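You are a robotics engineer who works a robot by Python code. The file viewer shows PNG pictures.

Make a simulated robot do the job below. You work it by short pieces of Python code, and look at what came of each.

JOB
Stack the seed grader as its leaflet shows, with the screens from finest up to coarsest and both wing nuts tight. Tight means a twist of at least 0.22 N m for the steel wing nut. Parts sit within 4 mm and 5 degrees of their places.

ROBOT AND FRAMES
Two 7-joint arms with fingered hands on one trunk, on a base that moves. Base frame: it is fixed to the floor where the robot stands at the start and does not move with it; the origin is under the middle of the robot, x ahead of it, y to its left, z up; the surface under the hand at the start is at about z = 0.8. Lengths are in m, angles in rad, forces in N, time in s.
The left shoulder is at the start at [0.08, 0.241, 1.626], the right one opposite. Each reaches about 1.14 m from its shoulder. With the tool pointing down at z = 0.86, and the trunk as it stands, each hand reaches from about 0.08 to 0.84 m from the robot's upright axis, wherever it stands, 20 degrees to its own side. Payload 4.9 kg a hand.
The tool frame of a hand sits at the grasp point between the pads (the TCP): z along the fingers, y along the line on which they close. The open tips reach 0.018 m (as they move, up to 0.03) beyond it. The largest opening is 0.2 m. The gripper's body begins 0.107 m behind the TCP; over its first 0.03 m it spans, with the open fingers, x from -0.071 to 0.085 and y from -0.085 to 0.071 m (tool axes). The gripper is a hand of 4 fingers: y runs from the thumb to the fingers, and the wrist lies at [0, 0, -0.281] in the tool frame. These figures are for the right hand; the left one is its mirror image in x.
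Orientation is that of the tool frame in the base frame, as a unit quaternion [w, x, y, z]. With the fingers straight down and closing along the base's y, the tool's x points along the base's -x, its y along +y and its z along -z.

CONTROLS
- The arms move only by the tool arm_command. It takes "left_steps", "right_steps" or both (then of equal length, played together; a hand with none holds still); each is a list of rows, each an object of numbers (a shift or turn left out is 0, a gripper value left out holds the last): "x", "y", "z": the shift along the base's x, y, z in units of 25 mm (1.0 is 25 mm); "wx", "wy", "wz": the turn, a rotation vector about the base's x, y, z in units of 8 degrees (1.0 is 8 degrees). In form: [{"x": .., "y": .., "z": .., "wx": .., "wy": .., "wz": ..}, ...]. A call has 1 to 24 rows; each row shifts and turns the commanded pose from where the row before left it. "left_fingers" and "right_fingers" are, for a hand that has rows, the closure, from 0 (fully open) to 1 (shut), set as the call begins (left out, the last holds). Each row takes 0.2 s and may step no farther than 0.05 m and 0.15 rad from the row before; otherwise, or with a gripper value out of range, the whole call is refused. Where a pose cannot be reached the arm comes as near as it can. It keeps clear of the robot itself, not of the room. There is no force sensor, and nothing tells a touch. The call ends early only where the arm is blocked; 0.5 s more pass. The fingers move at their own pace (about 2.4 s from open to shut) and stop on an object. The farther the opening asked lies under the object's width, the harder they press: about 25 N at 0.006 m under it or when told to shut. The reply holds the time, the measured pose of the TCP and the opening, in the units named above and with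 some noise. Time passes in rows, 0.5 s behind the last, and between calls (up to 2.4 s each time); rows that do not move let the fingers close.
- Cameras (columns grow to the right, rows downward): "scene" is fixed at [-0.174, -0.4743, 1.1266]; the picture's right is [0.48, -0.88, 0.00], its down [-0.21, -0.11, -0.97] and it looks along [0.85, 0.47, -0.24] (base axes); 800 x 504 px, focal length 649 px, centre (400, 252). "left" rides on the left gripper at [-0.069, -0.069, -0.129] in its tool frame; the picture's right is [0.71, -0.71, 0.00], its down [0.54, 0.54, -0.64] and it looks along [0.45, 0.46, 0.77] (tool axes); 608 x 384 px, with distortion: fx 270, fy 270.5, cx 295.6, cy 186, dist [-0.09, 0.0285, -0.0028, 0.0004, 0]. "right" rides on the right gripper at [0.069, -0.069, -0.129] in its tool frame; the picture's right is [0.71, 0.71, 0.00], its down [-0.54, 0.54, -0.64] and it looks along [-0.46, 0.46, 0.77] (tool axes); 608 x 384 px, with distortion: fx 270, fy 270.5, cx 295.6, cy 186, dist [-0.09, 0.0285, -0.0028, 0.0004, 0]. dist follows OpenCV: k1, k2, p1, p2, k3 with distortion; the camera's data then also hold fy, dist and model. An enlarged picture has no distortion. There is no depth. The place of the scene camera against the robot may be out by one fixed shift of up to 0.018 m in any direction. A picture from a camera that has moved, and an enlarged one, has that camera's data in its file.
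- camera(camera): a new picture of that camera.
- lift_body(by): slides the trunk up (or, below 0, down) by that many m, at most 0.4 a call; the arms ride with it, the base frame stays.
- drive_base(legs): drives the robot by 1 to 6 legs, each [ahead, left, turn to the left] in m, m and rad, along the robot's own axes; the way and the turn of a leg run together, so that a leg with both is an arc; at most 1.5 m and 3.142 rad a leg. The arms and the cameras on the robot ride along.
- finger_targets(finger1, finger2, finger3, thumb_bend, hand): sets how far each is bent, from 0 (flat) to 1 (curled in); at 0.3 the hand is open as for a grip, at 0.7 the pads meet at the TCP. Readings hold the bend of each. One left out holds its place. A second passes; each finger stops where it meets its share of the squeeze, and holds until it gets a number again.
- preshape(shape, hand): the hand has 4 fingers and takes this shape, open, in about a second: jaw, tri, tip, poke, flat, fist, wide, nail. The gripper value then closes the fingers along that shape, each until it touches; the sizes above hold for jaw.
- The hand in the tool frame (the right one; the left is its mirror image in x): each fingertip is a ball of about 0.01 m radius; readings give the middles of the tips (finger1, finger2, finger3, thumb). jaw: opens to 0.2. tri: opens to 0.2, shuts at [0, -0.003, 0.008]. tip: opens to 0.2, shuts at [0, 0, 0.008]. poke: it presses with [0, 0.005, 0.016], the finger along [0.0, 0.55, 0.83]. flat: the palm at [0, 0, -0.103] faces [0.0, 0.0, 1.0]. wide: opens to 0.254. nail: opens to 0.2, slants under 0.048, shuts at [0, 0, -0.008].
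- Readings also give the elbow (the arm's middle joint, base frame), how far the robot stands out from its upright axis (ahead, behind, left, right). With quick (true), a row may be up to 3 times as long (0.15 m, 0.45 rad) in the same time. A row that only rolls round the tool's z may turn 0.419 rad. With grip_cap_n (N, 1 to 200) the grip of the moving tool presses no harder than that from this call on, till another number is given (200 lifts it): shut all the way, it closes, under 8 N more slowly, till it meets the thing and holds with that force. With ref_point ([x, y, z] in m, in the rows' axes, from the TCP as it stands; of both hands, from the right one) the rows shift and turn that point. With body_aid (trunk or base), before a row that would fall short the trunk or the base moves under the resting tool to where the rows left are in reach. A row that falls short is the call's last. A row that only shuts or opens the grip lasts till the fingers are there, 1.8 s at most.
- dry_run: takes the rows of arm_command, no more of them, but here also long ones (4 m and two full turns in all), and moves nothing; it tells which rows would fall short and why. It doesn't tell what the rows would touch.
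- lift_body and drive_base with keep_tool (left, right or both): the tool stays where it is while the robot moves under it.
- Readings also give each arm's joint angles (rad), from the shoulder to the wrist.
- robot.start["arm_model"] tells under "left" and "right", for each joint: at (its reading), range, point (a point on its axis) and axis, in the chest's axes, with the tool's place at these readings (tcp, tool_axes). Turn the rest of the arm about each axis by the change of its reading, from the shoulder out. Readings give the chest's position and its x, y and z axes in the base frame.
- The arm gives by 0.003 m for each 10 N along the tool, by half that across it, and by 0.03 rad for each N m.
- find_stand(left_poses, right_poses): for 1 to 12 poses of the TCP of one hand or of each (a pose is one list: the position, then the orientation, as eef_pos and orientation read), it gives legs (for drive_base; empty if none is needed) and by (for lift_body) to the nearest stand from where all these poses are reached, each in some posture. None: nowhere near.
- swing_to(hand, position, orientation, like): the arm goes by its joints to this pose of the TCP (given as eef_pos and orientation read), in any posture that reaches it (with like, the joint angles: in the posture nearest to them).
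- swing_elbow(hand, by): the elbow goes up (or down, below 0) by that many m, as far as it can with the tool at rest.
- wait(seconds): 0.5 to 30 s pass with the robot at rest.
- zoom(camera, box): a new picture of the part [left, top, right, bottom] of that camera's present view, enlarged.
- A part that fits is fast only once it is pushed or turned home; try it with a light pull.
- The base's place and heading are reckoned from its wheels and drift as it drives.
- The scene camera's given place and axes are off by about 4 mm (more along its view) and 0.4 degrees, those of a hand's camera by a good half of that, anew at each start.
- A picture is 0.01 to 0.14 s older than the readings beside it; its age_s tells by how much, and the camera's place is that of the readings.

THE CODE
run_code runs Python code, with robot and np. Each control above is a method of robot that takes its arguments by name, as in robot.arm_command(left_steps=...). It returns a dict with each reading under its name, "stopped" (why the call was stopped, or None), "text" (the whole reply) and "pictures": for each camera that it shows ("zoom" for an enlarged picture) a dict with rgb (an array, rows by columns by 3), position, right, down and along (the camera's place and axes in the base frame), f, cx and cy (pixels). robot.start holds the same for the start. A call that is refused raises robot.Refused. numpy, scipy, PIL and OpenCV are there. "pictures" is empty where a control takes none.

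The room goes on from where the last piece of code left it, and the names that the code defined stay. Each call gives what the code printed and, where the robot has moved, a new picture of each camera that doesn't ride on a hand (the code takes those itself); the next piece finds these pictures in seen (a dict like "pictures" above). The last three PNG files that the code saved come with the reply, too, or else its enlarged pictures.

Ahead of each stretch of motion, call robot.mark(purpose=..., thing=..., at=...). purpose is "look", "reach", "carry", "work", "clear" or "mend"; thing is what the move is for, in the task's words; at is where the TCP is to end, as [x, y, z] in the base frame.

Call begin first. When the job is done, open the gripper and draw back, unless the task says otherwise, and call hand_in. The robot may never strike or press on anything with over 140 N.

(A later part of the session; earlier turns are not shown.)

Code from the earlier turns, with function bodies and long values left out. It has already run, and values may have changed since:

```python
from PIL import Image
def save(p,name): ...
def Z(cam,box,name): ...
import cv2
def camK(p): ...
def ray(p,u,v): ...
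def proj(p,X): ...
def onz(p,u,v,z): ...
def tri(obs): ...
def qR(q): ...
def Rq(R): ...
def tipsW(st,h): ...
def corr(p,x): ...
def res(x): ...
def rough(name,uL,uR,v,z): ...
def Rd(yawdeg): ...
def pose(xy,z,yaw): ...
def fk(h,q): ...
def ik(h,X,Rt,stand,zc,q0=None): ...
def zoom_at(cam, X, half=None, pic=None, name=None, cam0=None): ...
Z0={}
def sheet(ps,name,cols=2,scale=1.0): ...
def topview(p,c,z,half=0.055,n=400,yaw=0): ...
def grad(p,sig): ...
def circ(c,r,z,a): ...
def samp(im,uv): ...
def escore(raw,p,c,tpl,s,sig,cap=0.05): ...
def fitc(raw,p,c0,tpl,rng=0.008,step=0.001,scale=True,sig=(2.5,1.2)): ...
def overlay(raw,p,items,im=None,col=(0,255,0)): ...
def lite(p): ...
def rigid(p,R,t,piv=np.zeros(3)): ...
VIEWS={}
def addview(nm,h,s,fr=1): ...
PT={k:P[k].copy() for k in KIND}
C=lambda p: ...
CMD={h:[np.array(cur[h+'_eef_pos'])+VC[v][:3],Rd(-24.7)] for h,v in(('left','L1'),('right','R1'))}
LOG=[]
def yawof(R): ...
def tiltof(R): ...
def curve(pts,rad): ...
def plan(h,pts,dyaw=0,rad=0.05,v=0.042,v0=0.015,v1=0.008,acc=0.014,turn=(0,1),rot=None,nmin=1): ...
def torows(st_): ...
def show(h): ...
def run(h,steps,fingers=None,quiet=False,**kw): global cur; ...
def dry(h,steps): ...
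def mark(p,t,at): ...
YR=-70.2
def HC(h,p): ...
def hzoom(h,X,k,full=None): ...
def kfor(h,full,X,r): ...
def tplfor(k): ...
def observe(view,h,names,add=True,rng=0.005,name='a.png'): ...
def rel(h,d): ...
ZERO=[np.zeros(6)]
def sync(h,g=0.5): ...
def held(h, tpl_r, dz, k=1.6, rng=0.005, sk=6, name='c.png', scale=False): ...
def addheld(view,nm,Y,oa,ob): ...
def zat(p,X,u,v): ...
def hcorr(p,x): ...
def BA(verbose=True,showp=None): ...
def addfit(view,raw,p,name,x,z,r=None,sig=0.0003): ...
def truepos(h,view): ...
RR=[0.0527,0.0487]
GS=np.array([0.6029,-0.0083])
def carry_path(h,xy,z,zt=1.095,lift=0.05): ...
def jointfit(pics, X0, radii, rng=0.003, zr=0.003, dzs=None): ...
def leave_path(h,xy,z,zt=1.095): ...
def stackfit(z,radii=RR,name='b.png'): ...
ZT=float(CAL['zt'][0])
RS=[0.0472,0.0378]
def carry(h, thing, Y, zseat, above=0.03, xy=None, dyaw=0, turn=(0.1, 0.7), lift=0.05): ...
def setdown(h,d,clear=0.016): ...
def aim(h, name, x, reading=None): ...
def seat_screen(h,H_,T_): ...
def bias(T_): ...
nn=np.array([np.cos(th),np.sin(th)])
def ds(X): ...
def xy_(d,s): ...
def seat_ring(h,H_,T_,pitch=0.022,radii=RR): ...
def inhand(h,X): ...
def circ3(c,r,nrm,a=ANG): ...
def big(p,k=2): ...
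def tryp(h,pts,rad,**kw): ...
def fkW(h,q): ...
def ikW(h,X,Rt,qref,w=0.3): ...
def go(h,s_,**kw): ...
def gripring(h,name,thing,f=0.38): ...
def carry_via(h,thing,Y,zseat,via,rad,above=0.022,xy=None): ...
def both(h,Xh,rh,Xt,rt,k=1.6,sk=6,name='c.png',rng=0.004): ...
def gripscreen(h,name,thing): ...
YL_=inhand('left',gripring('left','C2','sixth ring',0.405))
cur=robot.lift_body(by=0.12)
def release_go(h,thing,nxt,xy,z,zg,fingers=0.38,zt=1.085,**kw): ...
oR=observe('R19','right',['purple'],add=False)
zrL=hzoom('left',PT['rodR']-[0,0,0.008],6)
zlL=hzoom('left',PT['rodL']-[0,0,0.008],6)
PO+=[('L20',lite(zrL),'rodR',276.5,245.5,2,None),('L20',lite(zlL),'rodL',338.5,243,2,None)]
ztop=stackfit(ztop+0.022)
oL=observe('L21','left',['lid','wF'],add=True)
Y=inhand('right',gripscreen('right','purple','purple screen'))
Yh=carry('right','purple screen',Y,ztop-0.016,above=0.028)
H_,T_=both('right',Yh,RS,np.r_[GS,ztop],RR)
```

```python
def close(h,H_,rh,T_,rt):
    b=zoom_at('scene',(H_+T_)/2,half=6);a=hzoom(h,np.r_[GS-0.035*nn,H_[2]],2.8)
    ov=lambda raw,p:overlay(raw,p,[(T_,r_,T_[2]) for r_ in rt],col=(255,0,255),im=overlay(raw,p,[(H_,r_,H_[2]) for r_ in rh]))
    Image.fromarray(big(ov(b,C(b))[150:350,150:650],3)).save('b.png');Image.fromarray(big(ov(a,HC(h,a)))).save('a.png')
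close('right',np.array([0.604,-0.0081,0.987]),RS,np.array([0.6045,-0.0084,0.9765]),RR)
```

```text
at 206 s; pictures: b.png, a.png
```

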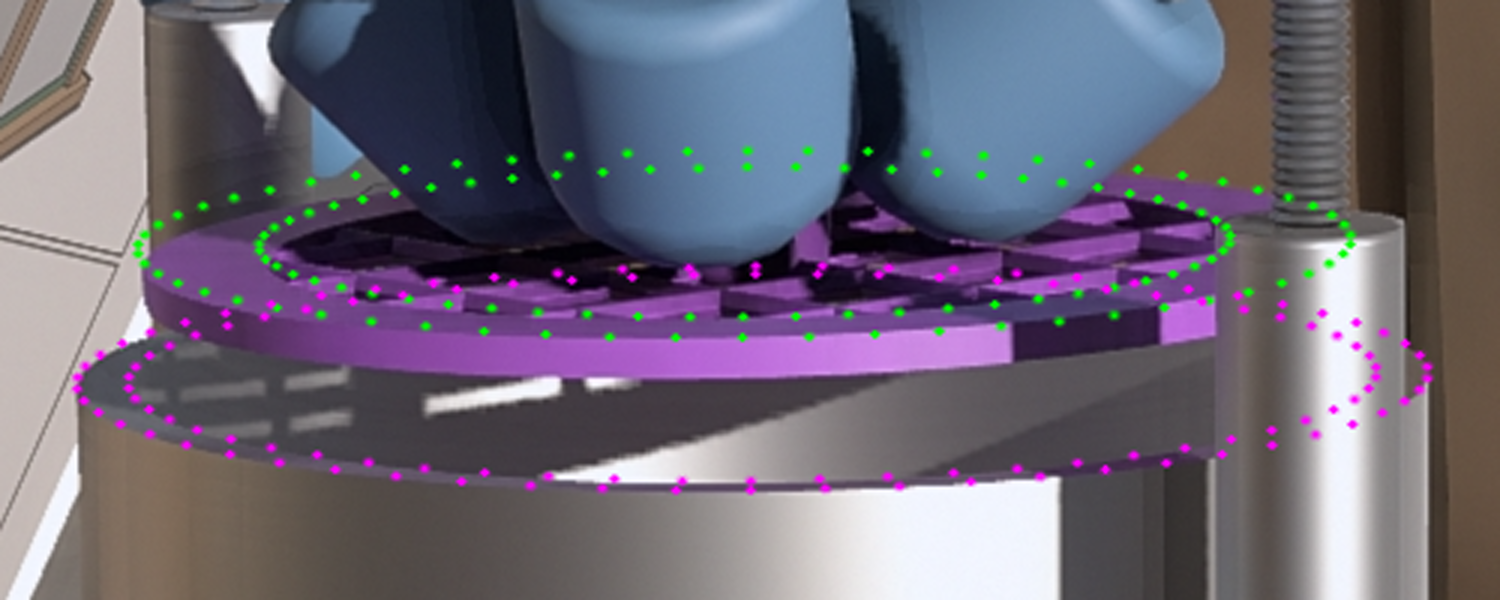

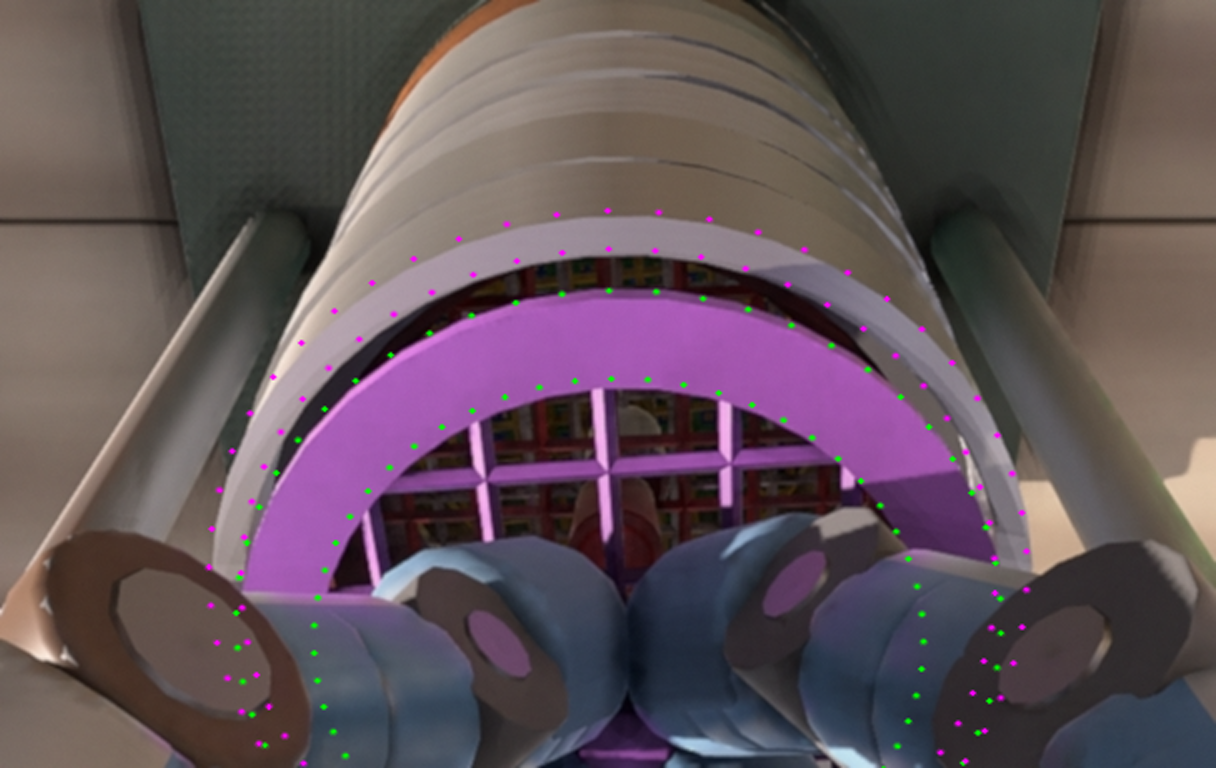

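```python
seat_screen('right',np.array([0.6043,-0.0080,0.9858]),np.array([0.6045,-0.0083,0.9765]))
```

```text
right t 206.8 pos [ 0.6023 -0.0097  0.9832] err mm [ 0.2 -1.3 -0.4] yaw -70.0 rot err [0.0011 0.0016 0.0026] w 0.008 q [0.527, 0.789, -1.847, 1.817, 0.75, -1.552, 0.632] elbow [0.3439, -0.3333, 1.3043]
   tips [[0.0126, 0.0, 0.0086], [0.0006, 0.0147, 0.0084], [-0.0148, -0.0004, 0.0081], [0.0003, -0.0129, 0.0082]] [0.68, 0.68, 0.68, 0.69]
asked -25.3, went -25.1 mm
at 207 s; pictures: scene, b.png
```

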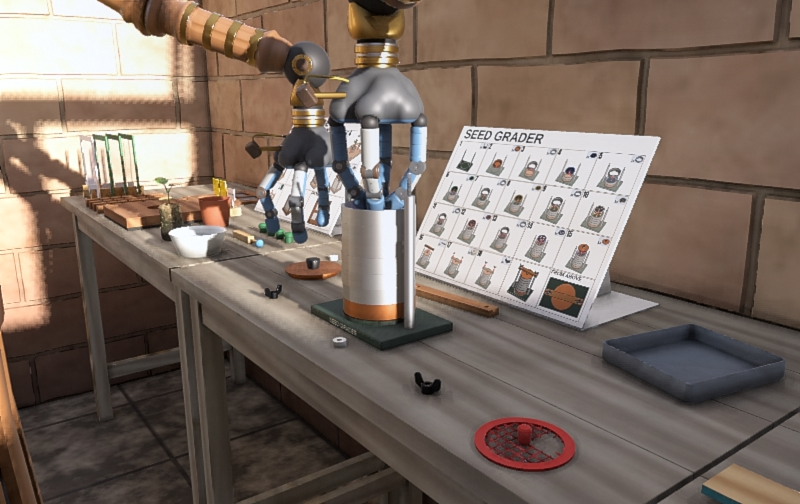

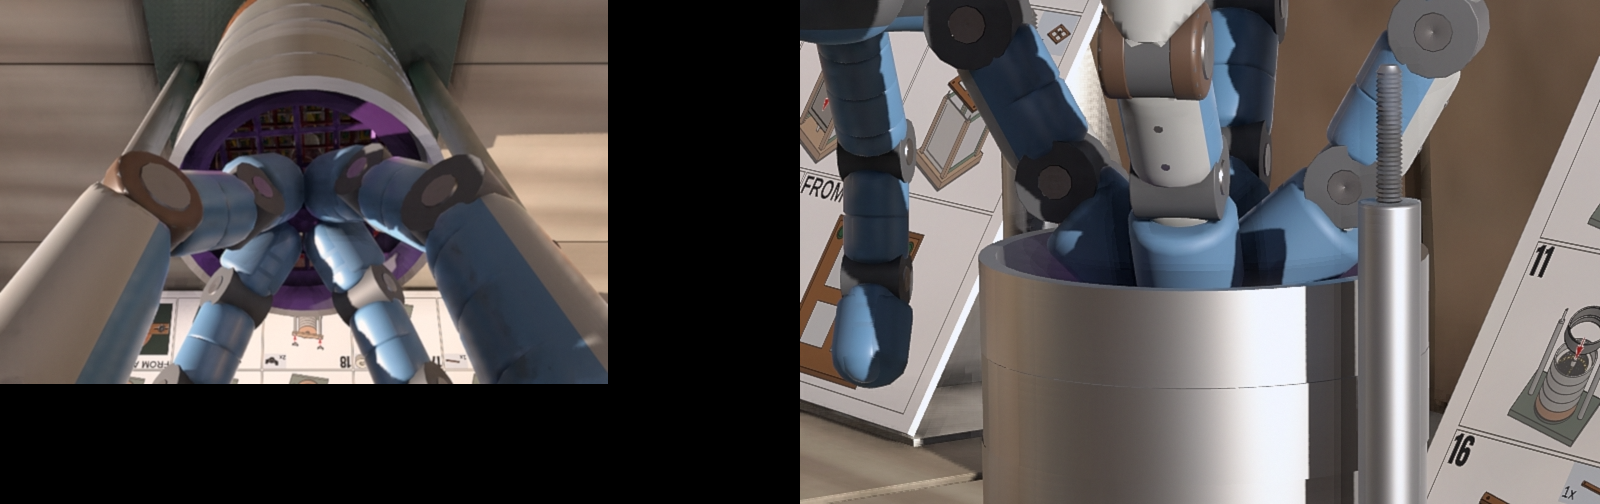

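```python
pb=C(Z0['bar']);save(big(Z0['bar']) if False else Z0['bar'],'c.png') if False else None
Image.fromarray(big(Z0['bar'])).save('c.png')
c=CMD['right'][0];w=xy_(0.675,0.03)
pts=[np.r_[c[:2],1.08],np.r_[xy_(0.60,0.09),1.08],np.r_[w,0.97],np.r_[w,0.93]]
s_=plan('right',pts,rad=[0.03,0.05,0.03],v0=0.006,dyaw=27.4-YR,turn=(0.25,1.0))
mark('clear','purple screen',np.r_[w,0.93]);go('right',ZERO*2+s_,fingers=0.885)
ztop=stackfit(ztop)
a=robot.camera(camera='right')['pictures']['right'];Image.fromarray(big(a)).save('a.png')
```

```text
right t 212.0 pos [ 0.6282 -0.2508  0.931 ] err mm [1.5 1.8 1. ] yaw 27.3 rot err [ 0.0029  0.0048 -0.0018] w 0.0231 q [0.71, 1.159, -2.133, 1.604, 1.08, -1.075, -1.339] elbow [0.3329, -0.4556, 1.4261]
   tips [[0.0212, 0.0002, 0.0079], [0.0005, 0.0217, 0.0077], [-0.0208, 0.0001, 0.008], [0.0004, -0.0207, 0.0088]] [0.65, 0.65, 0.65, 0.66]
stack rim z 0.9765, right of axis 0.9 mm
at 212 s; pictures: scene, c.png, b.png, a.png
```

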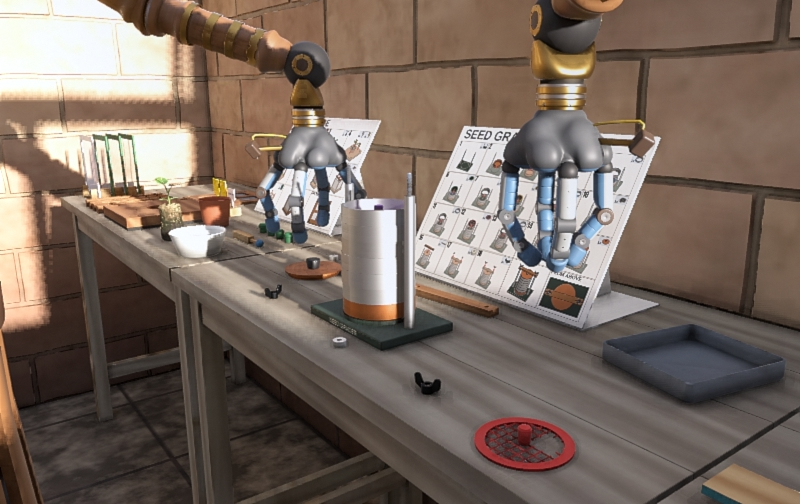

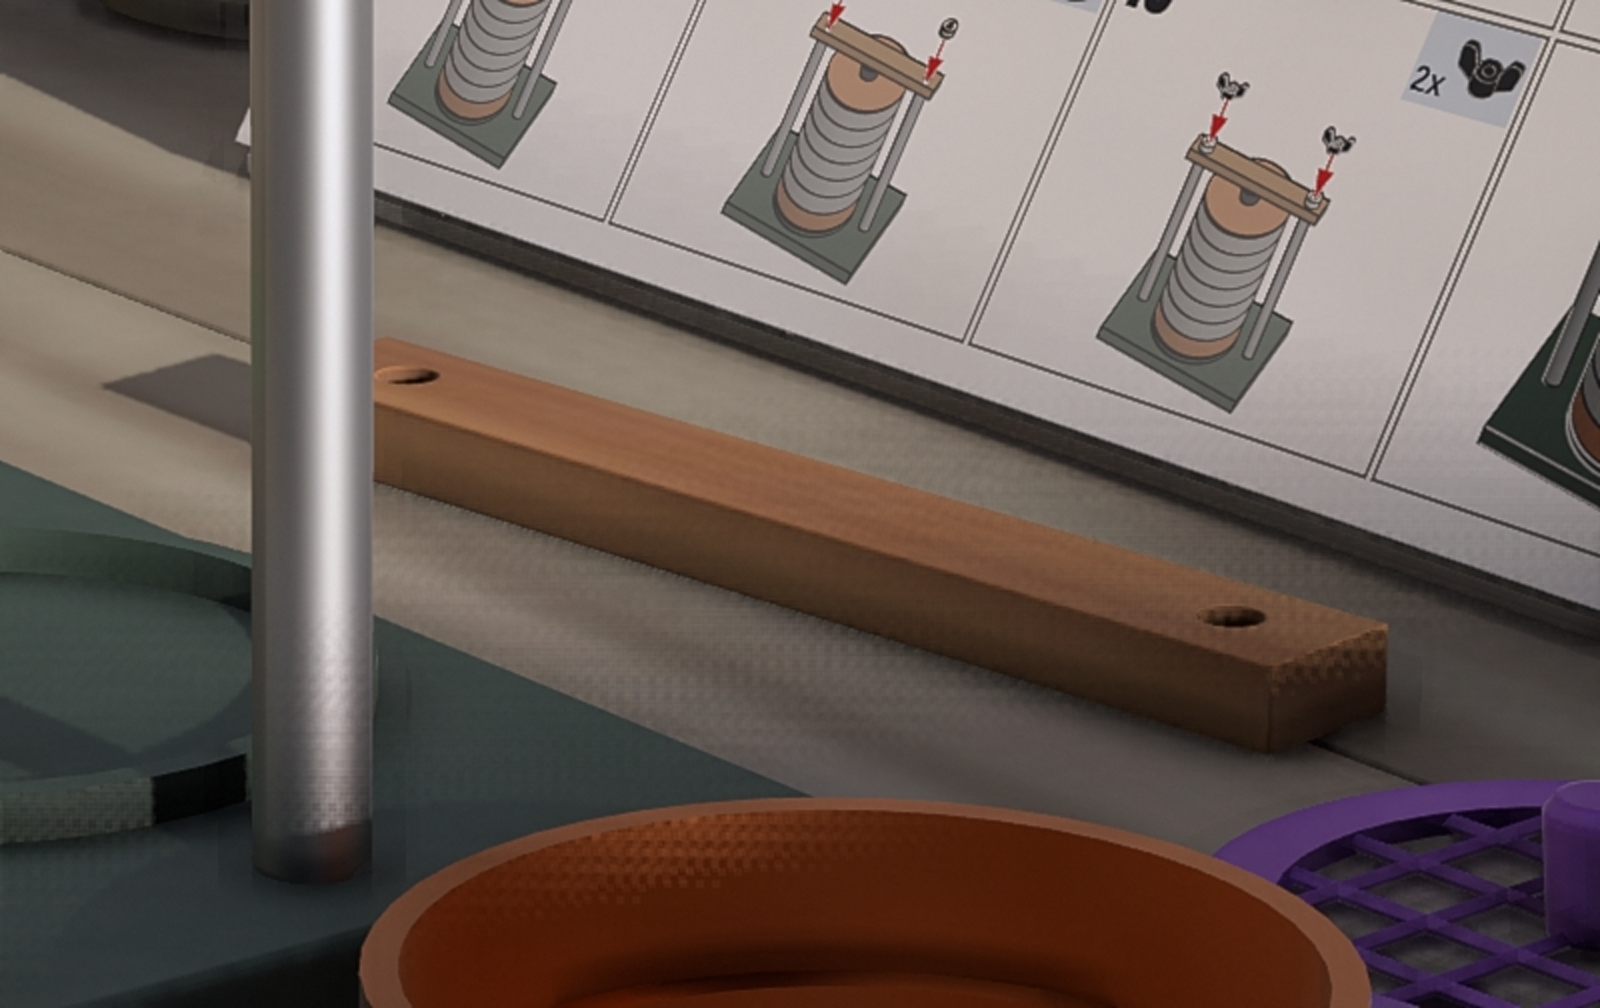

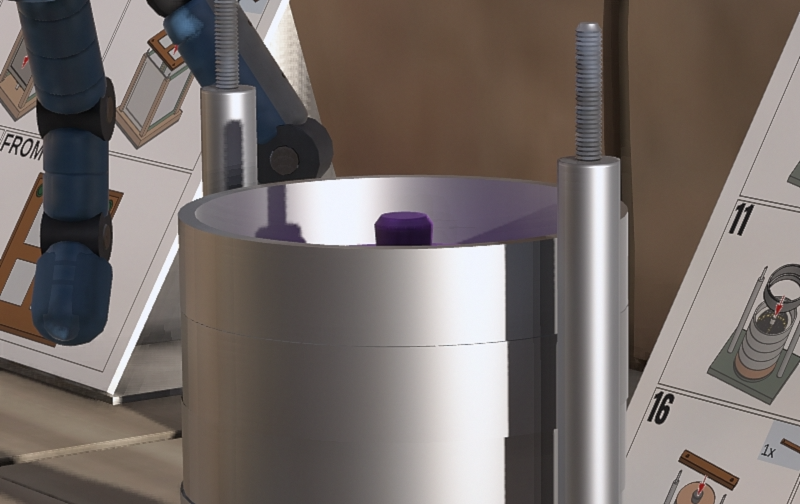

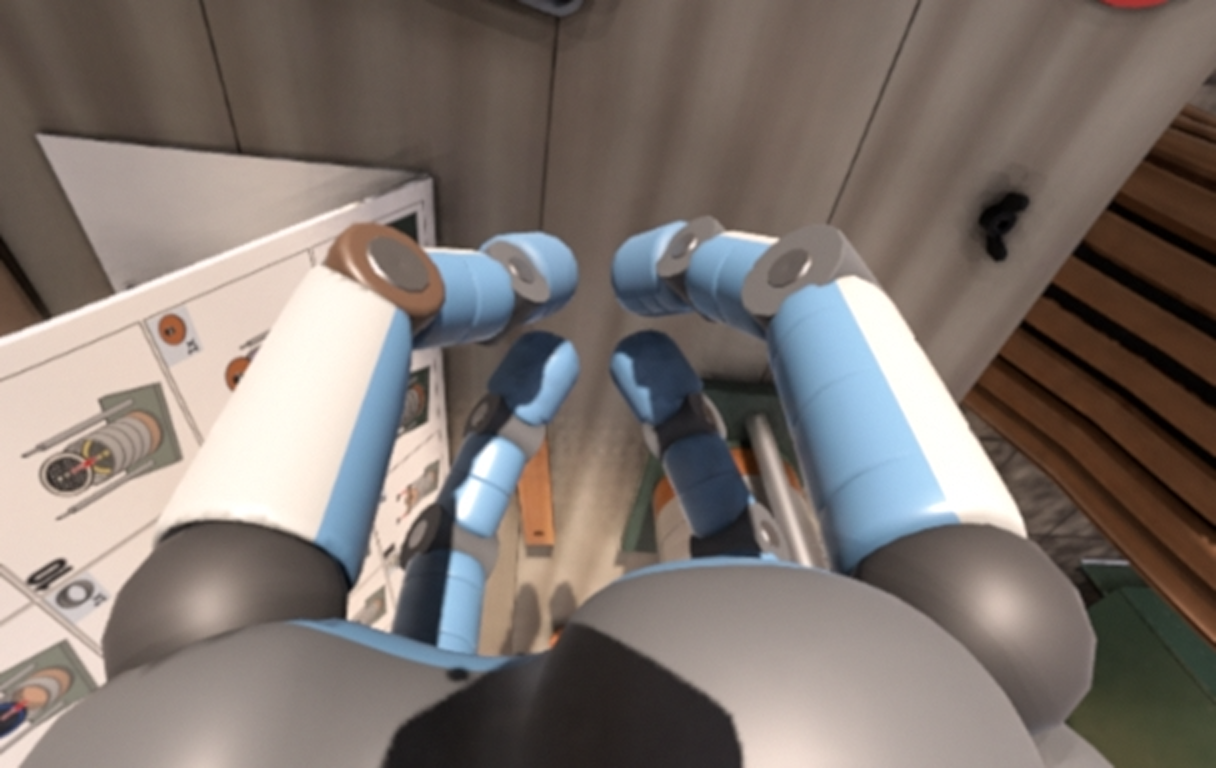

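```python
aim('left','lid',oL['lid'],VIEWS['L21'][1]);CMD['left'][0][2]=0.8948
X=PT['lid'];mark('reach','lid',np.r_[X[:2],ZT+0.031])
go('left',plan('left',[np.r_[X[:2],ZT+0.055],np.r_[X[:2],ZT+0.0312]],rad=0.02,v=0.015),fingers=0.78,quiet=True)
run('left',ZERO*2,fingers=1.0,grip_cap_n=15)
assert 0.015<cur['left_width']<0.03
Y=inhand('left',X)
Yh=carry('left','lid',Y,ztop+0.0033,above=0.018)
H_,T_=both('left',Yh,RR[:1],np.r_[GS,ztop],RR)
```

```text
left t 215.1 pos [0.7766 0.2355 0.8323] err mm [ 0.3  1.1 -0.3] yaw -160.1 rot err [-0.0003  0.002   0.0021] w 0.023 q [1.251, 0.855, -2.117, 1.525, 0.791, -1.134, -0.127] elbow [0.5789, 0.5444, 1.3166]
   tips [[-0.0191, -0.0002, 0.0085], [0.0004, 0.0225, 0.007], [0.0215, 0.0005, 0.0079], [-0.0006, -0.0203, 0.0083]] [0.66, 0.65, 0.65, 0.65]
left t 219.1 pos [ 0.5995 -0.0073  1.02  ] err mm [-1.9  0.4  1.9] yaw -160.1 rot err [-0.0003  0.002   0.0021] w 0.023 q [0.798, 0.801, -1.915, 2.0, 0.744, -1.639, 0.52] elbow [0.6392, 0.4082, 1.3058]
   tips [[-0.0196, -0.0004, 0.0067], [-0.0006, 0.0212, 0.008], [0.0215, 0.0005, 0.0079], [0.0002, -0.0186, 0.0075]] [0.67, 0.66, 0.65, 0.66]
held [ 0.6012 -0.0088  0.9979] [np.float64(0.4), np.float64(0.34)] target [ 0.6029 -0.0094  0.9766] [np.float64(0.22), np.float64(0.41)] target-held mm [  1.8  -0.6 -21.3]
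at 219 s; pictures: scene, c.png
```

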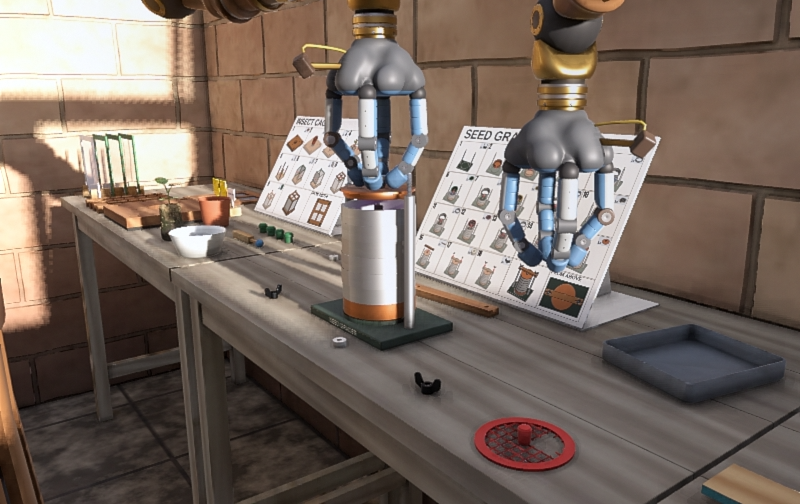

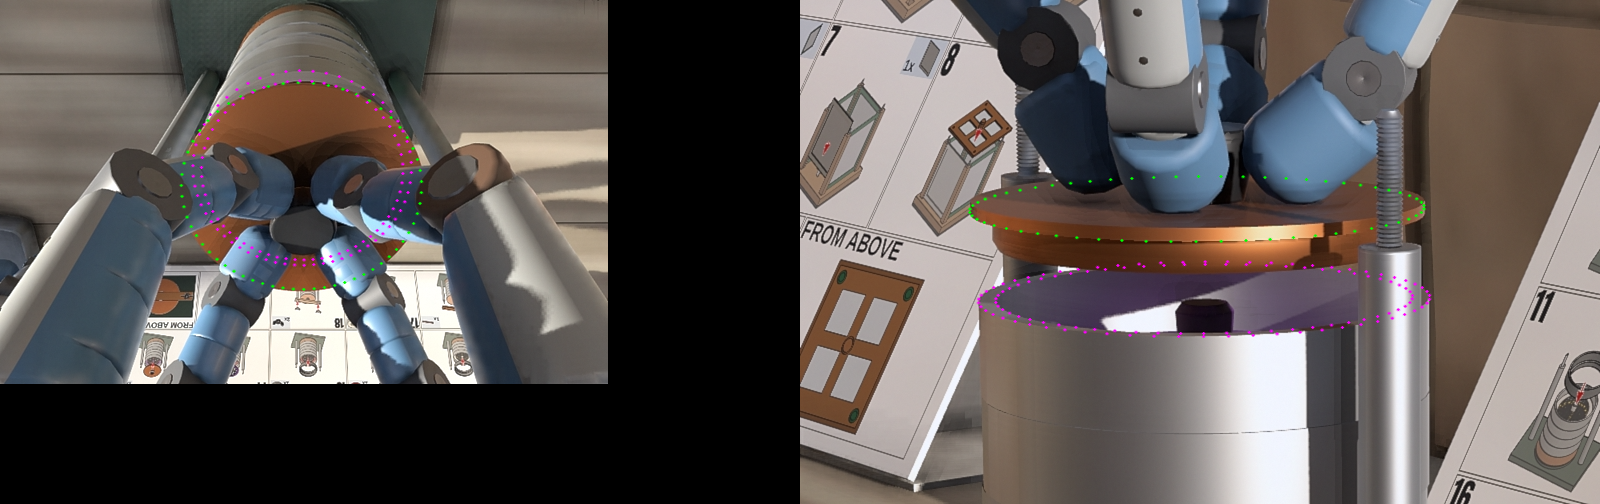

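```python
setdown('left',[0.0016,-0.0004,-0.0193],clear=0.012)
b=zoom_at('scene',np.r_[GS,ztop+0.01],half=6,name='b.png')
```

```text
left t 220.2 pos [ 0.6035 -0.0082  0.9998] err mm [ 0.5 -0.1  1. ] yaw -160.1 rot err [-0.0003  0.002   0.0021] w 0.023 q [0.803, 0.791, -1.937, 1.958, 0.723, -1.602, 0.503] elbow [0.6339, 0.4085, 1.3024]
   tips [[-0.0196, -0.0004, 0.0067], [-0.0006, 0.0212, 0.008], [0.0215, 0.0005, 0.0079], [0.0002, -0.0186, 0.0075]] [0.67, 0.66, 0.65, 0.66]
at 220 s; pictures: scene, b.png
```

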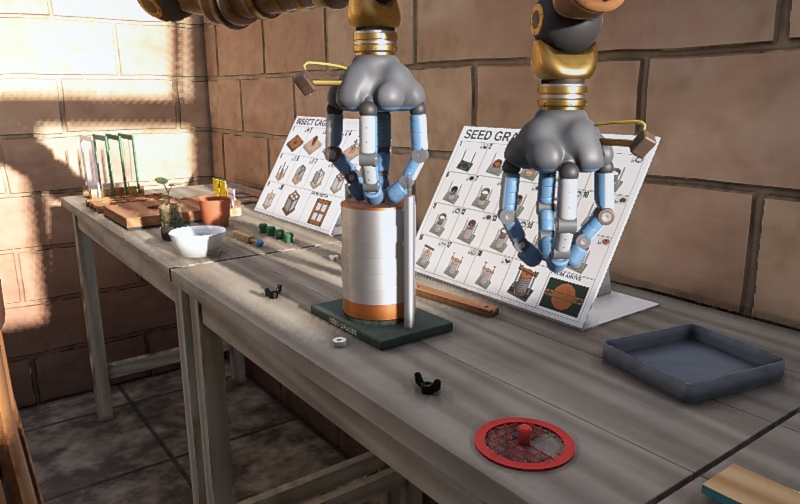

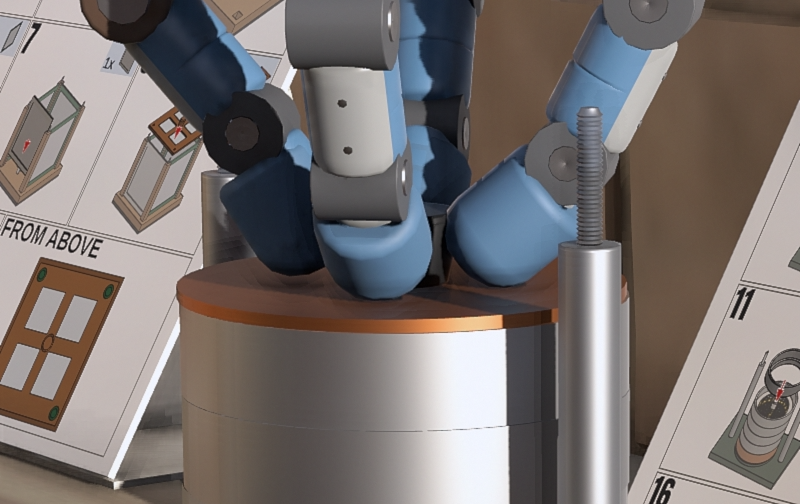

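```python
release_go('left','lid','far spacer',PT['wF'][:2],0.90,0.81,fingers=0.79,zt=1.075)
b=zoom_at('scene',np.r_[GS,ztop+0.02],half=6,name='b.png')
pb=C(Z0['bar'])
c1=onz(pb,1270/2,753/2,ZT);c2=onz(pb,1385/2,711/2,ZT);t1=zat(pb,c1,1268/2,667/2);t2=zat(pb,c2,1387/2,626/2);print('width',np.linalg.norm(c1-c2),'height',t1[2]-ZT,t2[2]-ZT)
HB=(t1[2]+t2[2])/2-ZT
hR=onz(pb,1231/2,616.5/2,ZT+HB);hL=onz(pb,408/2,375.5/2,ZT+HB);print(hR,hL,np.linalg.norm(hR-hL),np.degrees(np.arctan2(*(hL-hR)[1::-1])),'end',np.linalg.norm((t1+t2)/2-hR),'hole dia',np.linalg.norm(onz(pb,1196/2,616.5/2,ZT+HB)-onz(pb,1266/2,616.5/2,ZT+HB)))
print('rods',np.linalg.norm(PT['rodL']-PT['rodR']),np.degrees(np.arctan2(*(PT['rodL']-PT['rodR'])[1::-1])),ds((hR+hL)/2))
```

```text
left t 225.4 pos [0.8804 0.2607 0.9008] err mm [1.1 2.4 0.8] yaw -160.1 rot err [-0.0003  0.002   0.0021] w 0.0426 q [1.171, 0.948, -1.922, 1.436, 0.953, -1.206, -0.297] elbow [0.6243, 0.5415, 1.3527]
   tips [[-0.031, 0.0002, 0.008], [0.0004, 0.0313, 0.0075], [0.0303, -0.0001, 0.0083], [-0.0003, -0.0303, 0.0084]] [0.62, 0.62, 0.62, 0.61]
width 0.022825370554585247 height 0.011244763638646904 0.011293327668428721
[ 0.7115 -0.1329  0.8127] [0.7574 0.0071 0.8127] 0.1473530314646041 71.84965092860551 end 0.015887382648223838 hole dia 0.008849006511089242
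rods 0.14756231139973663 64.84319227732217 [0.6944 0.2473]
at 225 s; pictures: scene, b.png
```

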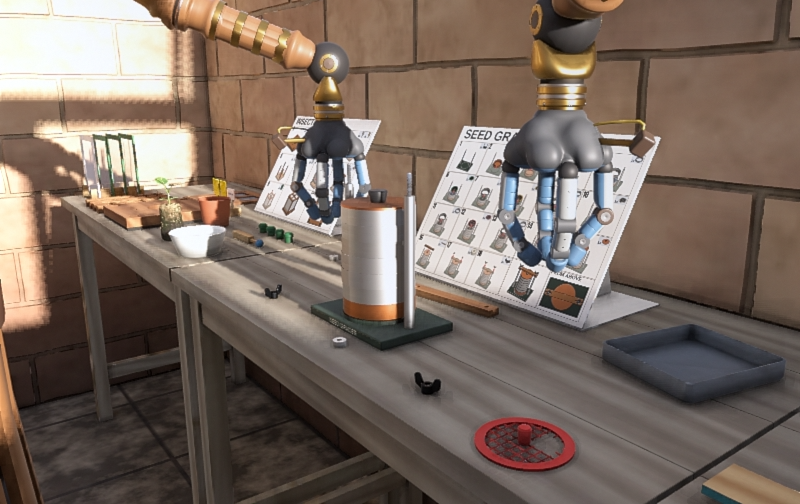

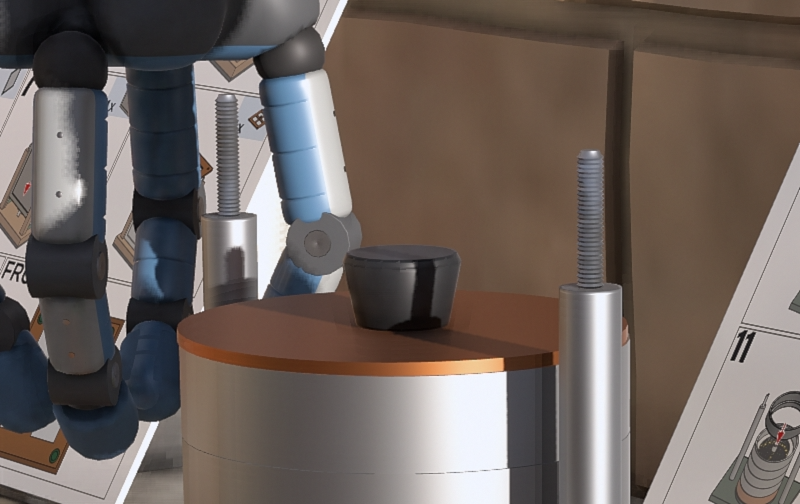

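```python
HB=0.0118;BC=(hR+hL)[:2]/2
sync('right',0.5)
mark('reach','bar',np.r_[BC,ZT+0.018])
s_=plan('right',[np.r_[xy_(0.712,0.13),0.915],np.r_[xy_(0.705,0.2473),0.895],np.r_[BC,0.856]],rad=[0.05,0.025],v=0.03,dyaw=26.85-yawof(CMD['right'][1]))
go('right',s_,fingers=0.72)
a=robot.camera(camera='right')['pictures']['right'];pa=HC('right',a)
def barpts(c,az,z):
    u=np.array([np.cos(np.radians(az)),np.sin(np.radians(az))]);v=np.array([-u[1],u[0]])
    L,W=0.089,0.011;cs=[c+u*L+v*W,c+u*L-v*W,c-u*L-v*W,c-u*L+v*W];P_=[]
    for i in range(4):
        n=30 if i%2 else 5
        P_+=[np.r_[cs[i]+(cs[(i+1)%4]-cs[i])*t,z] for t in np.linspace(0,1,n,endpoint=False)]
    return np.array(P_),[np.r_[c-u*0.0738,z],np.r_[c+u*0.0738,z]]
def dots(im,uv,col=(0,255,0),r=14):
    for u,v in uv:
        if abs(u)<5000 and abs(v)<5000: cv2.circle(im,(int((u-0.5)*16),int((v-0.5)*16)),r,col,-1,cv2.LINE_AA,4)
    return im
def barov(raw,p,c,az,z):
    P_,hs=barpts(c,az,z);return dots(overlay(raw,p,[(h_,0.004,z) for h_ in hs]),proj(p,P_))
z1=hzoom('right',np.r_[BC,ZT+HB],1.3)
Image.fromarray(big(barov(z1,HC('right',z1),BC,71.85,ZT+HB))).save('a.png')
zn=hzoom('right',hR,6);zf=hzoom('right',hL,6)
sheet([barov(z,HC('right',z),BC,71.85,ZT+HB) for z in(zn,zf)],'b.png')
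```

```text
right t 227.8 pos [ 0.7332 -0.0643  0.8558] err mm [-1.2 -1.4 -0.2] yaw 26.8 rot err [-0.0009  0.0039 -0.0005] w 0.0555 q [0.173, 0.977, -1.937, 1.134, 1.114, -1.038, -1.269] elbow [0.4509, -0.2778, 1.3614]
   tips [[0.0377, -0.0001, 0.0086], [0.0001, 0.0369, 0.0081], [-0.0376, -0.0003, 0.0071], [0.0004, -0.0366, 0.0078]] [0.59, 0.59, 0.59, 0.59]
at 228 s; pictures: scene, a.png, b.png
```

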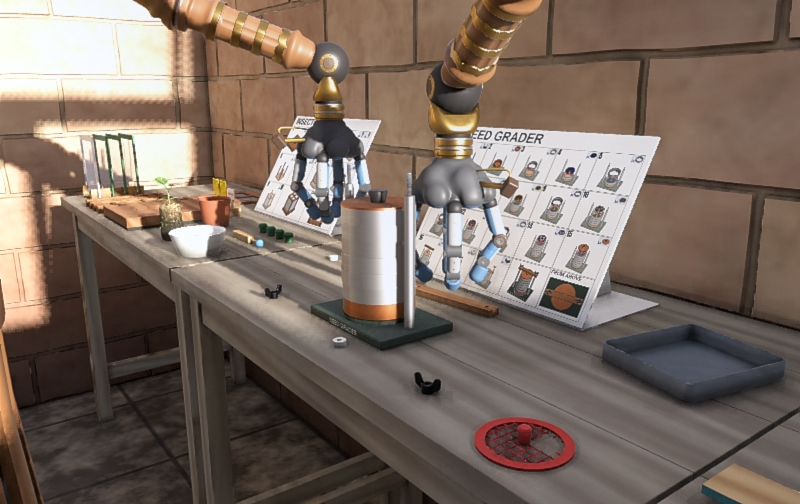

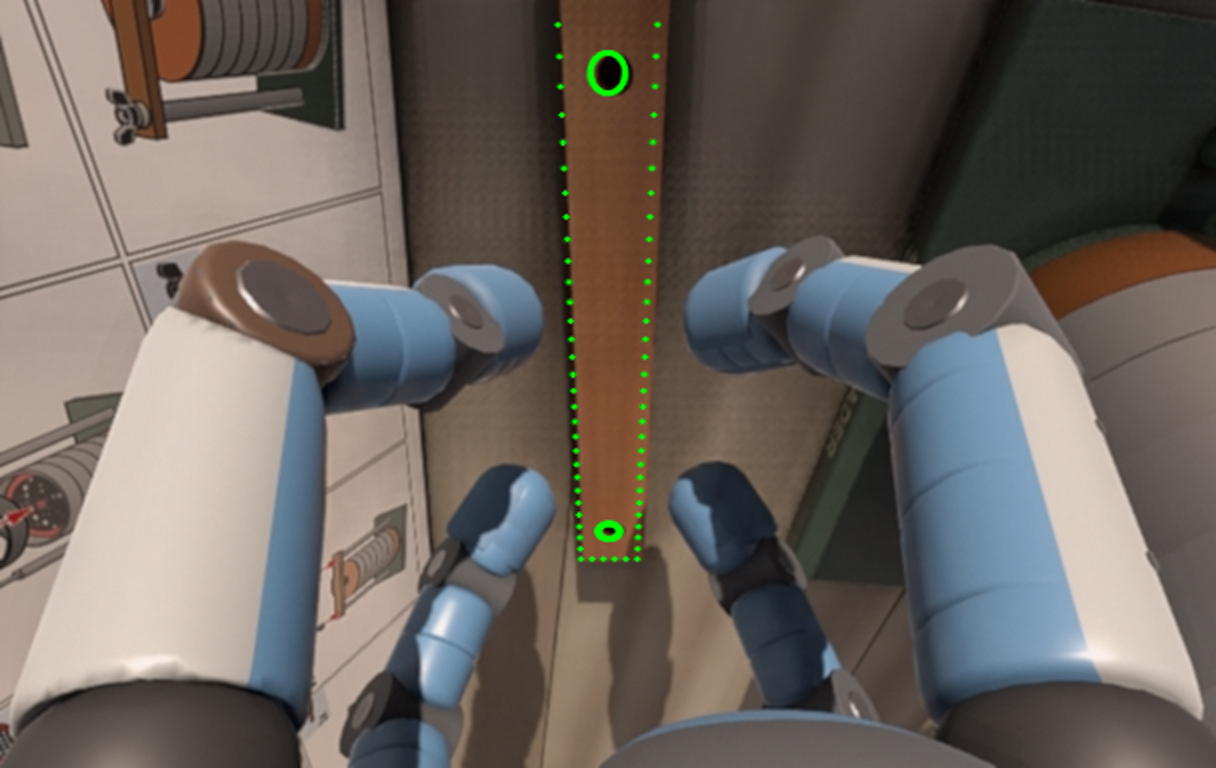

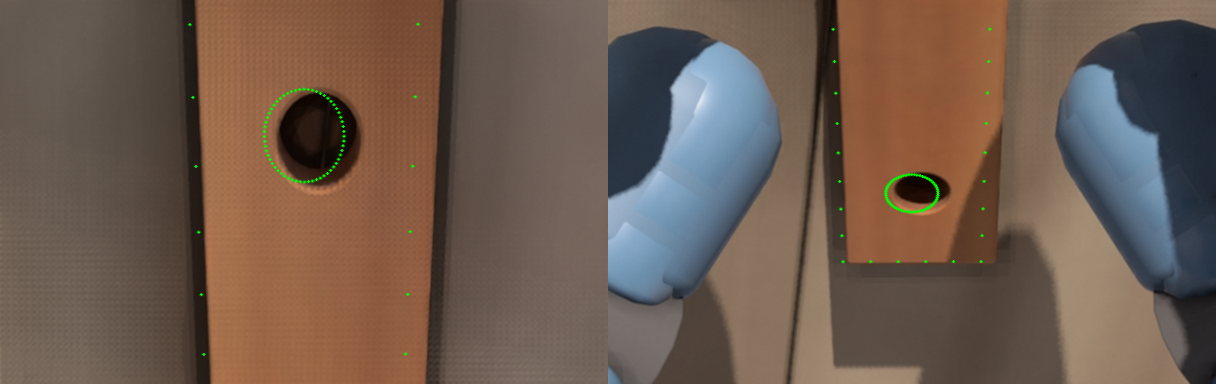

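```python
go('right',plan('right',[rel('right',[-0.0002,0.0017,-0.015]),np.r_[CMD['right'][0][:2]+[-0.0002,0.0017],ZT+0.0183]],rad=0.01,v=0.015,v1=0.004))
pg=zoom_at('scene',np.r_[BC,0.82],half=6,name='c.png')
run('right',ZERO*2,fingers=1.0,grip_cap_n=20)
z1=hzoom('right',np.r_[BC,ZT+HB],1.0)
Image.fromarray(big(barov(z1,HC('right',z1),BC,71.85,ZT+HB))).save('a.png')
pg=zoom_at('scene',np.r_[BC,0.82],half=6,name='b.png')
```

```text
right t 228.8 pos [ 0.7325 -0.0621  0.8197] err mm [-1.7 -0.9 -0. ] yaw 26.8 rot err [-0.0009  0.0039 -0.0005] w 0.0555 q [0.119, 0.923, -1.915, 1.009, 1.115, -0.988, -1.325] elbow [0.4527, -0.2546, 1.3437]
   tips [[0.0377, -0.0001, 0.0086], [0.0001, 0.0369, 0.0081], [-0.0376, -0.0003, 0.0071], [0.0004, -0.0366, 0.0078]] [0.59, 0.59, 0.59, 0.59]
right t 230.3 pos [ 0.7328 -0.0626  0.8223] err mm [-1.4 -1.4  2.6] yaw 26.8 rot err [-0.0005  0.0019 -0.0005] w 0.0343 q [0.122, 0.925, -1.915, 1.014, 1.114, -0.988, -1.321] elbow [0.4514, -0.257, 1.3436]
   tips [[0.0197, 0.0092, 0.0026], [0.0066, 0.0187, 0.0036], [-0.02, -0.0067, 0.0026], [0.0002, -0.022, 0.0061]] [0.68, 0.68, 0.68, 0.64]
at 230 s; pictures: scene, c.png, a.png, b.png
```

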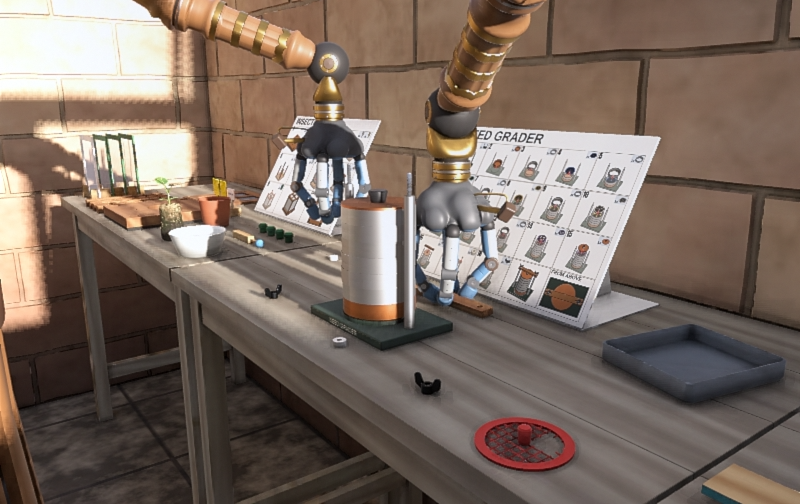

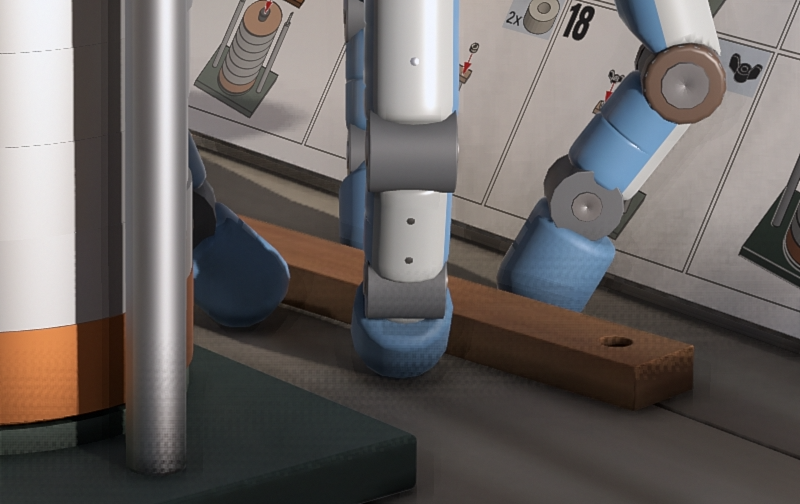

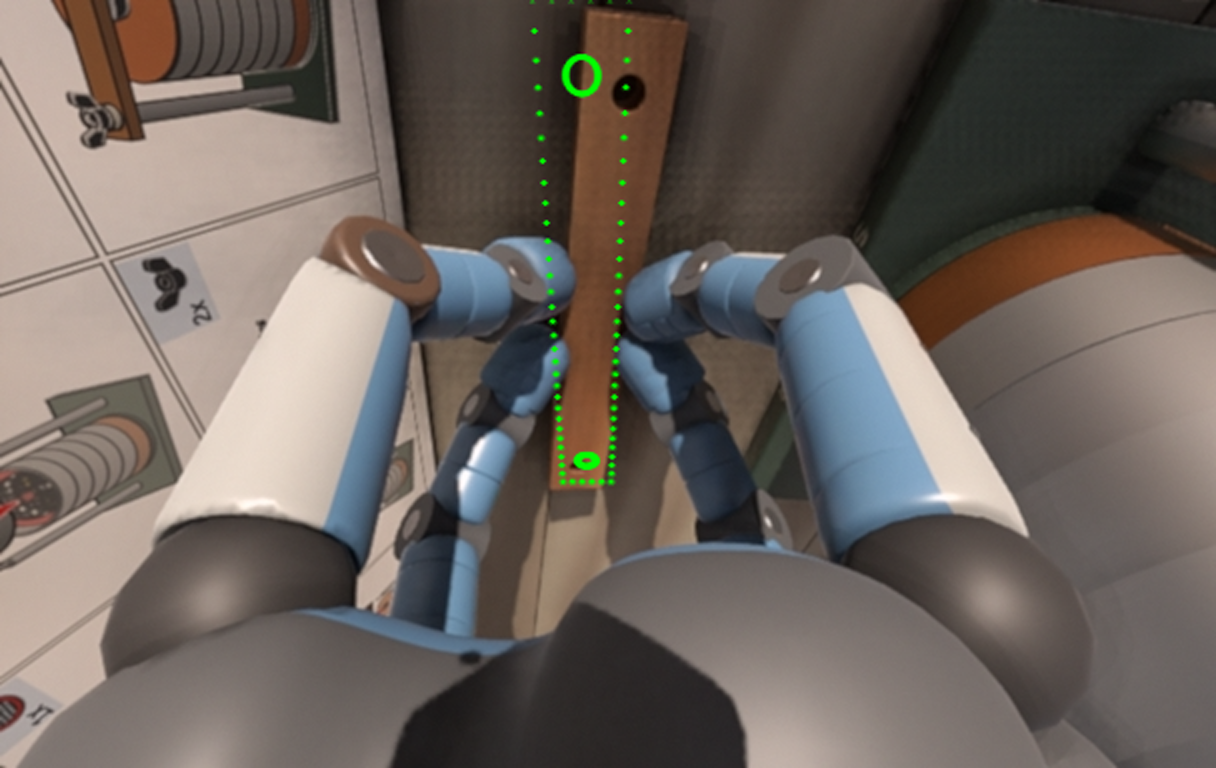

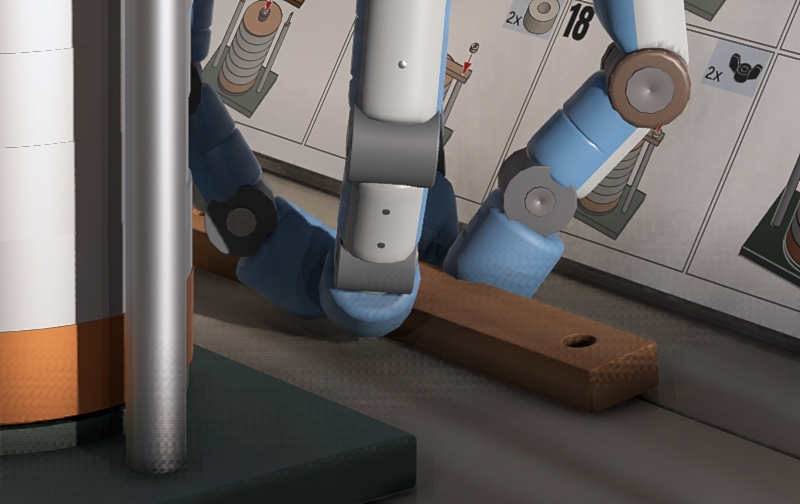

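```python
pre=LOG[-2][3];print(pre['right_eef_pos'])
tw0=tipsW(pre,'right');p=C(pg)
im=np.asarray(Image.open('c.png')).copy();im2=np.asarray(pg['rgb']).astype(np.uint8).copy()
def ball(im,p,X,r=0.01,col=(0,255,0)):
    u,v=proj(p,X)[0];d=(np.array(X)-p['position'])@p['along'];cv2.circle(im,(int(u*16),int(v*16)),int(16*r*p['f']/d),col,1,cv2.LINE_AA,4)
for X in tw0: ball(im,p,X)
for X in tipsW(cur,'right'): ball(im2,p,X)
print(tw0,tipsW(cur,'right'))
sheet([big(im[180:430,150:720],2),big(im2[180:430,150:720],2)],'a.png',cols=1)
```

```text
[0.7325, -0.0621, 0.8197]
[[ 0.6989 -0.0792  0.8112]
 [ 0.7157 -0.0292  0.8116]
 [ 0.7662 -0.0454  0.8125]
 [ 0.7486 -0.0949  0.8119]] [[ 0.7111 -0.0633  0.8197]
 [ 0.7185 -0.0489  0.8187]
 [ 0.7537 -0.0596  0.8197]
 [ 0.7425 -0.0823  0.8162]]
at 230 s; pictures: a.png
```

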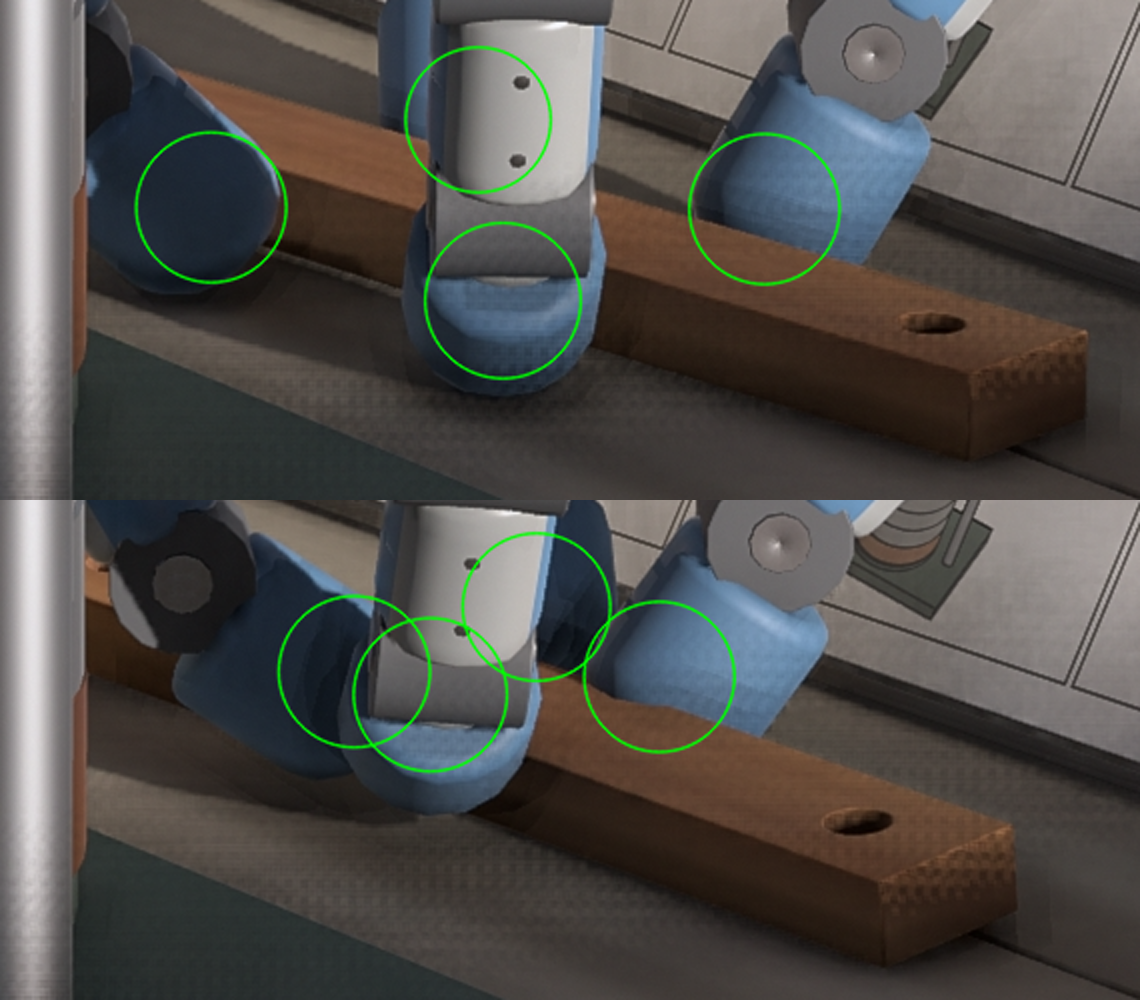

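```python
mark('mend','bar',CMD['right'][0])
run('right',ZERO,fingers=0.72)
mark('reach','far spacer',np.r_[PT['wF'][:2],ZT+0.004])
cur=robot.preshape(shape='nail',hand='left');print(cur['text'])
T=np.array(cur['left_eef_pos'])
pg=zoom_at('scene',T+[0,0,0.04],half=2.5,name='b.png')
a=robot.camera(camera='left')['pictures']['left'];Image.fromarray(big(a)).save('a.png')
z1=hzoom('right',np.r_[BC,ZT+HB],1.0)
Image.fromarray(big(barov(z1,HC('right',z1),BC,71.85,ZT+HB))).save('c.png')
```

```text
right t 231.5 pos [ 0.7328 -0.0628  0.8195] err mm [-1.4 -1.6 -0.2] yaw 26.8 rot err [-0.0005  0.0019 -0.0005] w 0.057 q [0.12, 0.923, -1.915, 1.011, 1.114, -0.986, -1.323] elbow [0.4505, -0.2563, 1.3491]
   tips [[0.0373, -0.0009, 0.0075], [0.0001, 0.0382, 0.0075], [-0.0392, -0.0002, 0.0078], [-0.0004, -0.0382, 0.0081]] [0.59, 0.59, 0.59, 0.58]
t: 232.4
left_eef_pos: [0.8805, 0.261, 0.9007]
left_orientation: [0.0, 0.985, 0.173, -0.001]
left_width: 0.1914
left_shape: nail
left_bend: [0.0, 0.3, 0.0, 0.32]
left_fingertips: [[-0.1427, 0.0003, -0.01], [0.0004, 0.1085, 0.0088], [0.1418, -0.0002, -0.0107], [-0.0001, -0.1083, 0.0092]]
left_joint angles: [1.171, 0.948, -1.922, 1.44, 0.951, -1.21, -0.293]
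left_elbow: [0.6205, 0.5415, 1.3527]
right_eef_pos: [0.7328, -0.0627, 0.8195]
right_orientation: [-0.001, -0.232, 0.973, 0.0]
right_width: 0.0564
right_shape: jaw
right_bend: [0.59, 0.59, 0.59, 0.58]
right_fingertips: [[0.0382, 0.0002, 0.0076], [0.0001, 0.0382, 0.0075], [-0.0392, -0.0002, 0.0078], [-0.0004, -0.0382, 0.0081]]
right_joint angles: [0.12, 0.923, -1.915, 1.011, 1.114, -0.986, -1.323]
right_elbow: [0.4505, -0.2563, 1.3491]
trunk travel left (down, up): [-0.644, 0.196]
robot x, y, heading: [0.1641, 0.1475, -0.432]
stands out: [0.724, 0.3, 0.644, 0.33]
chest position: [0.1689, 0.1466, 1.6248]
chest axes: [[0.9087, -0.4173, -0.0044], [0.4173, 0.9087, -0.0019], [0.0048, -0.0002, 1.0]]
at 233 s; pictures: scene, b.png, a.png, c.png
```

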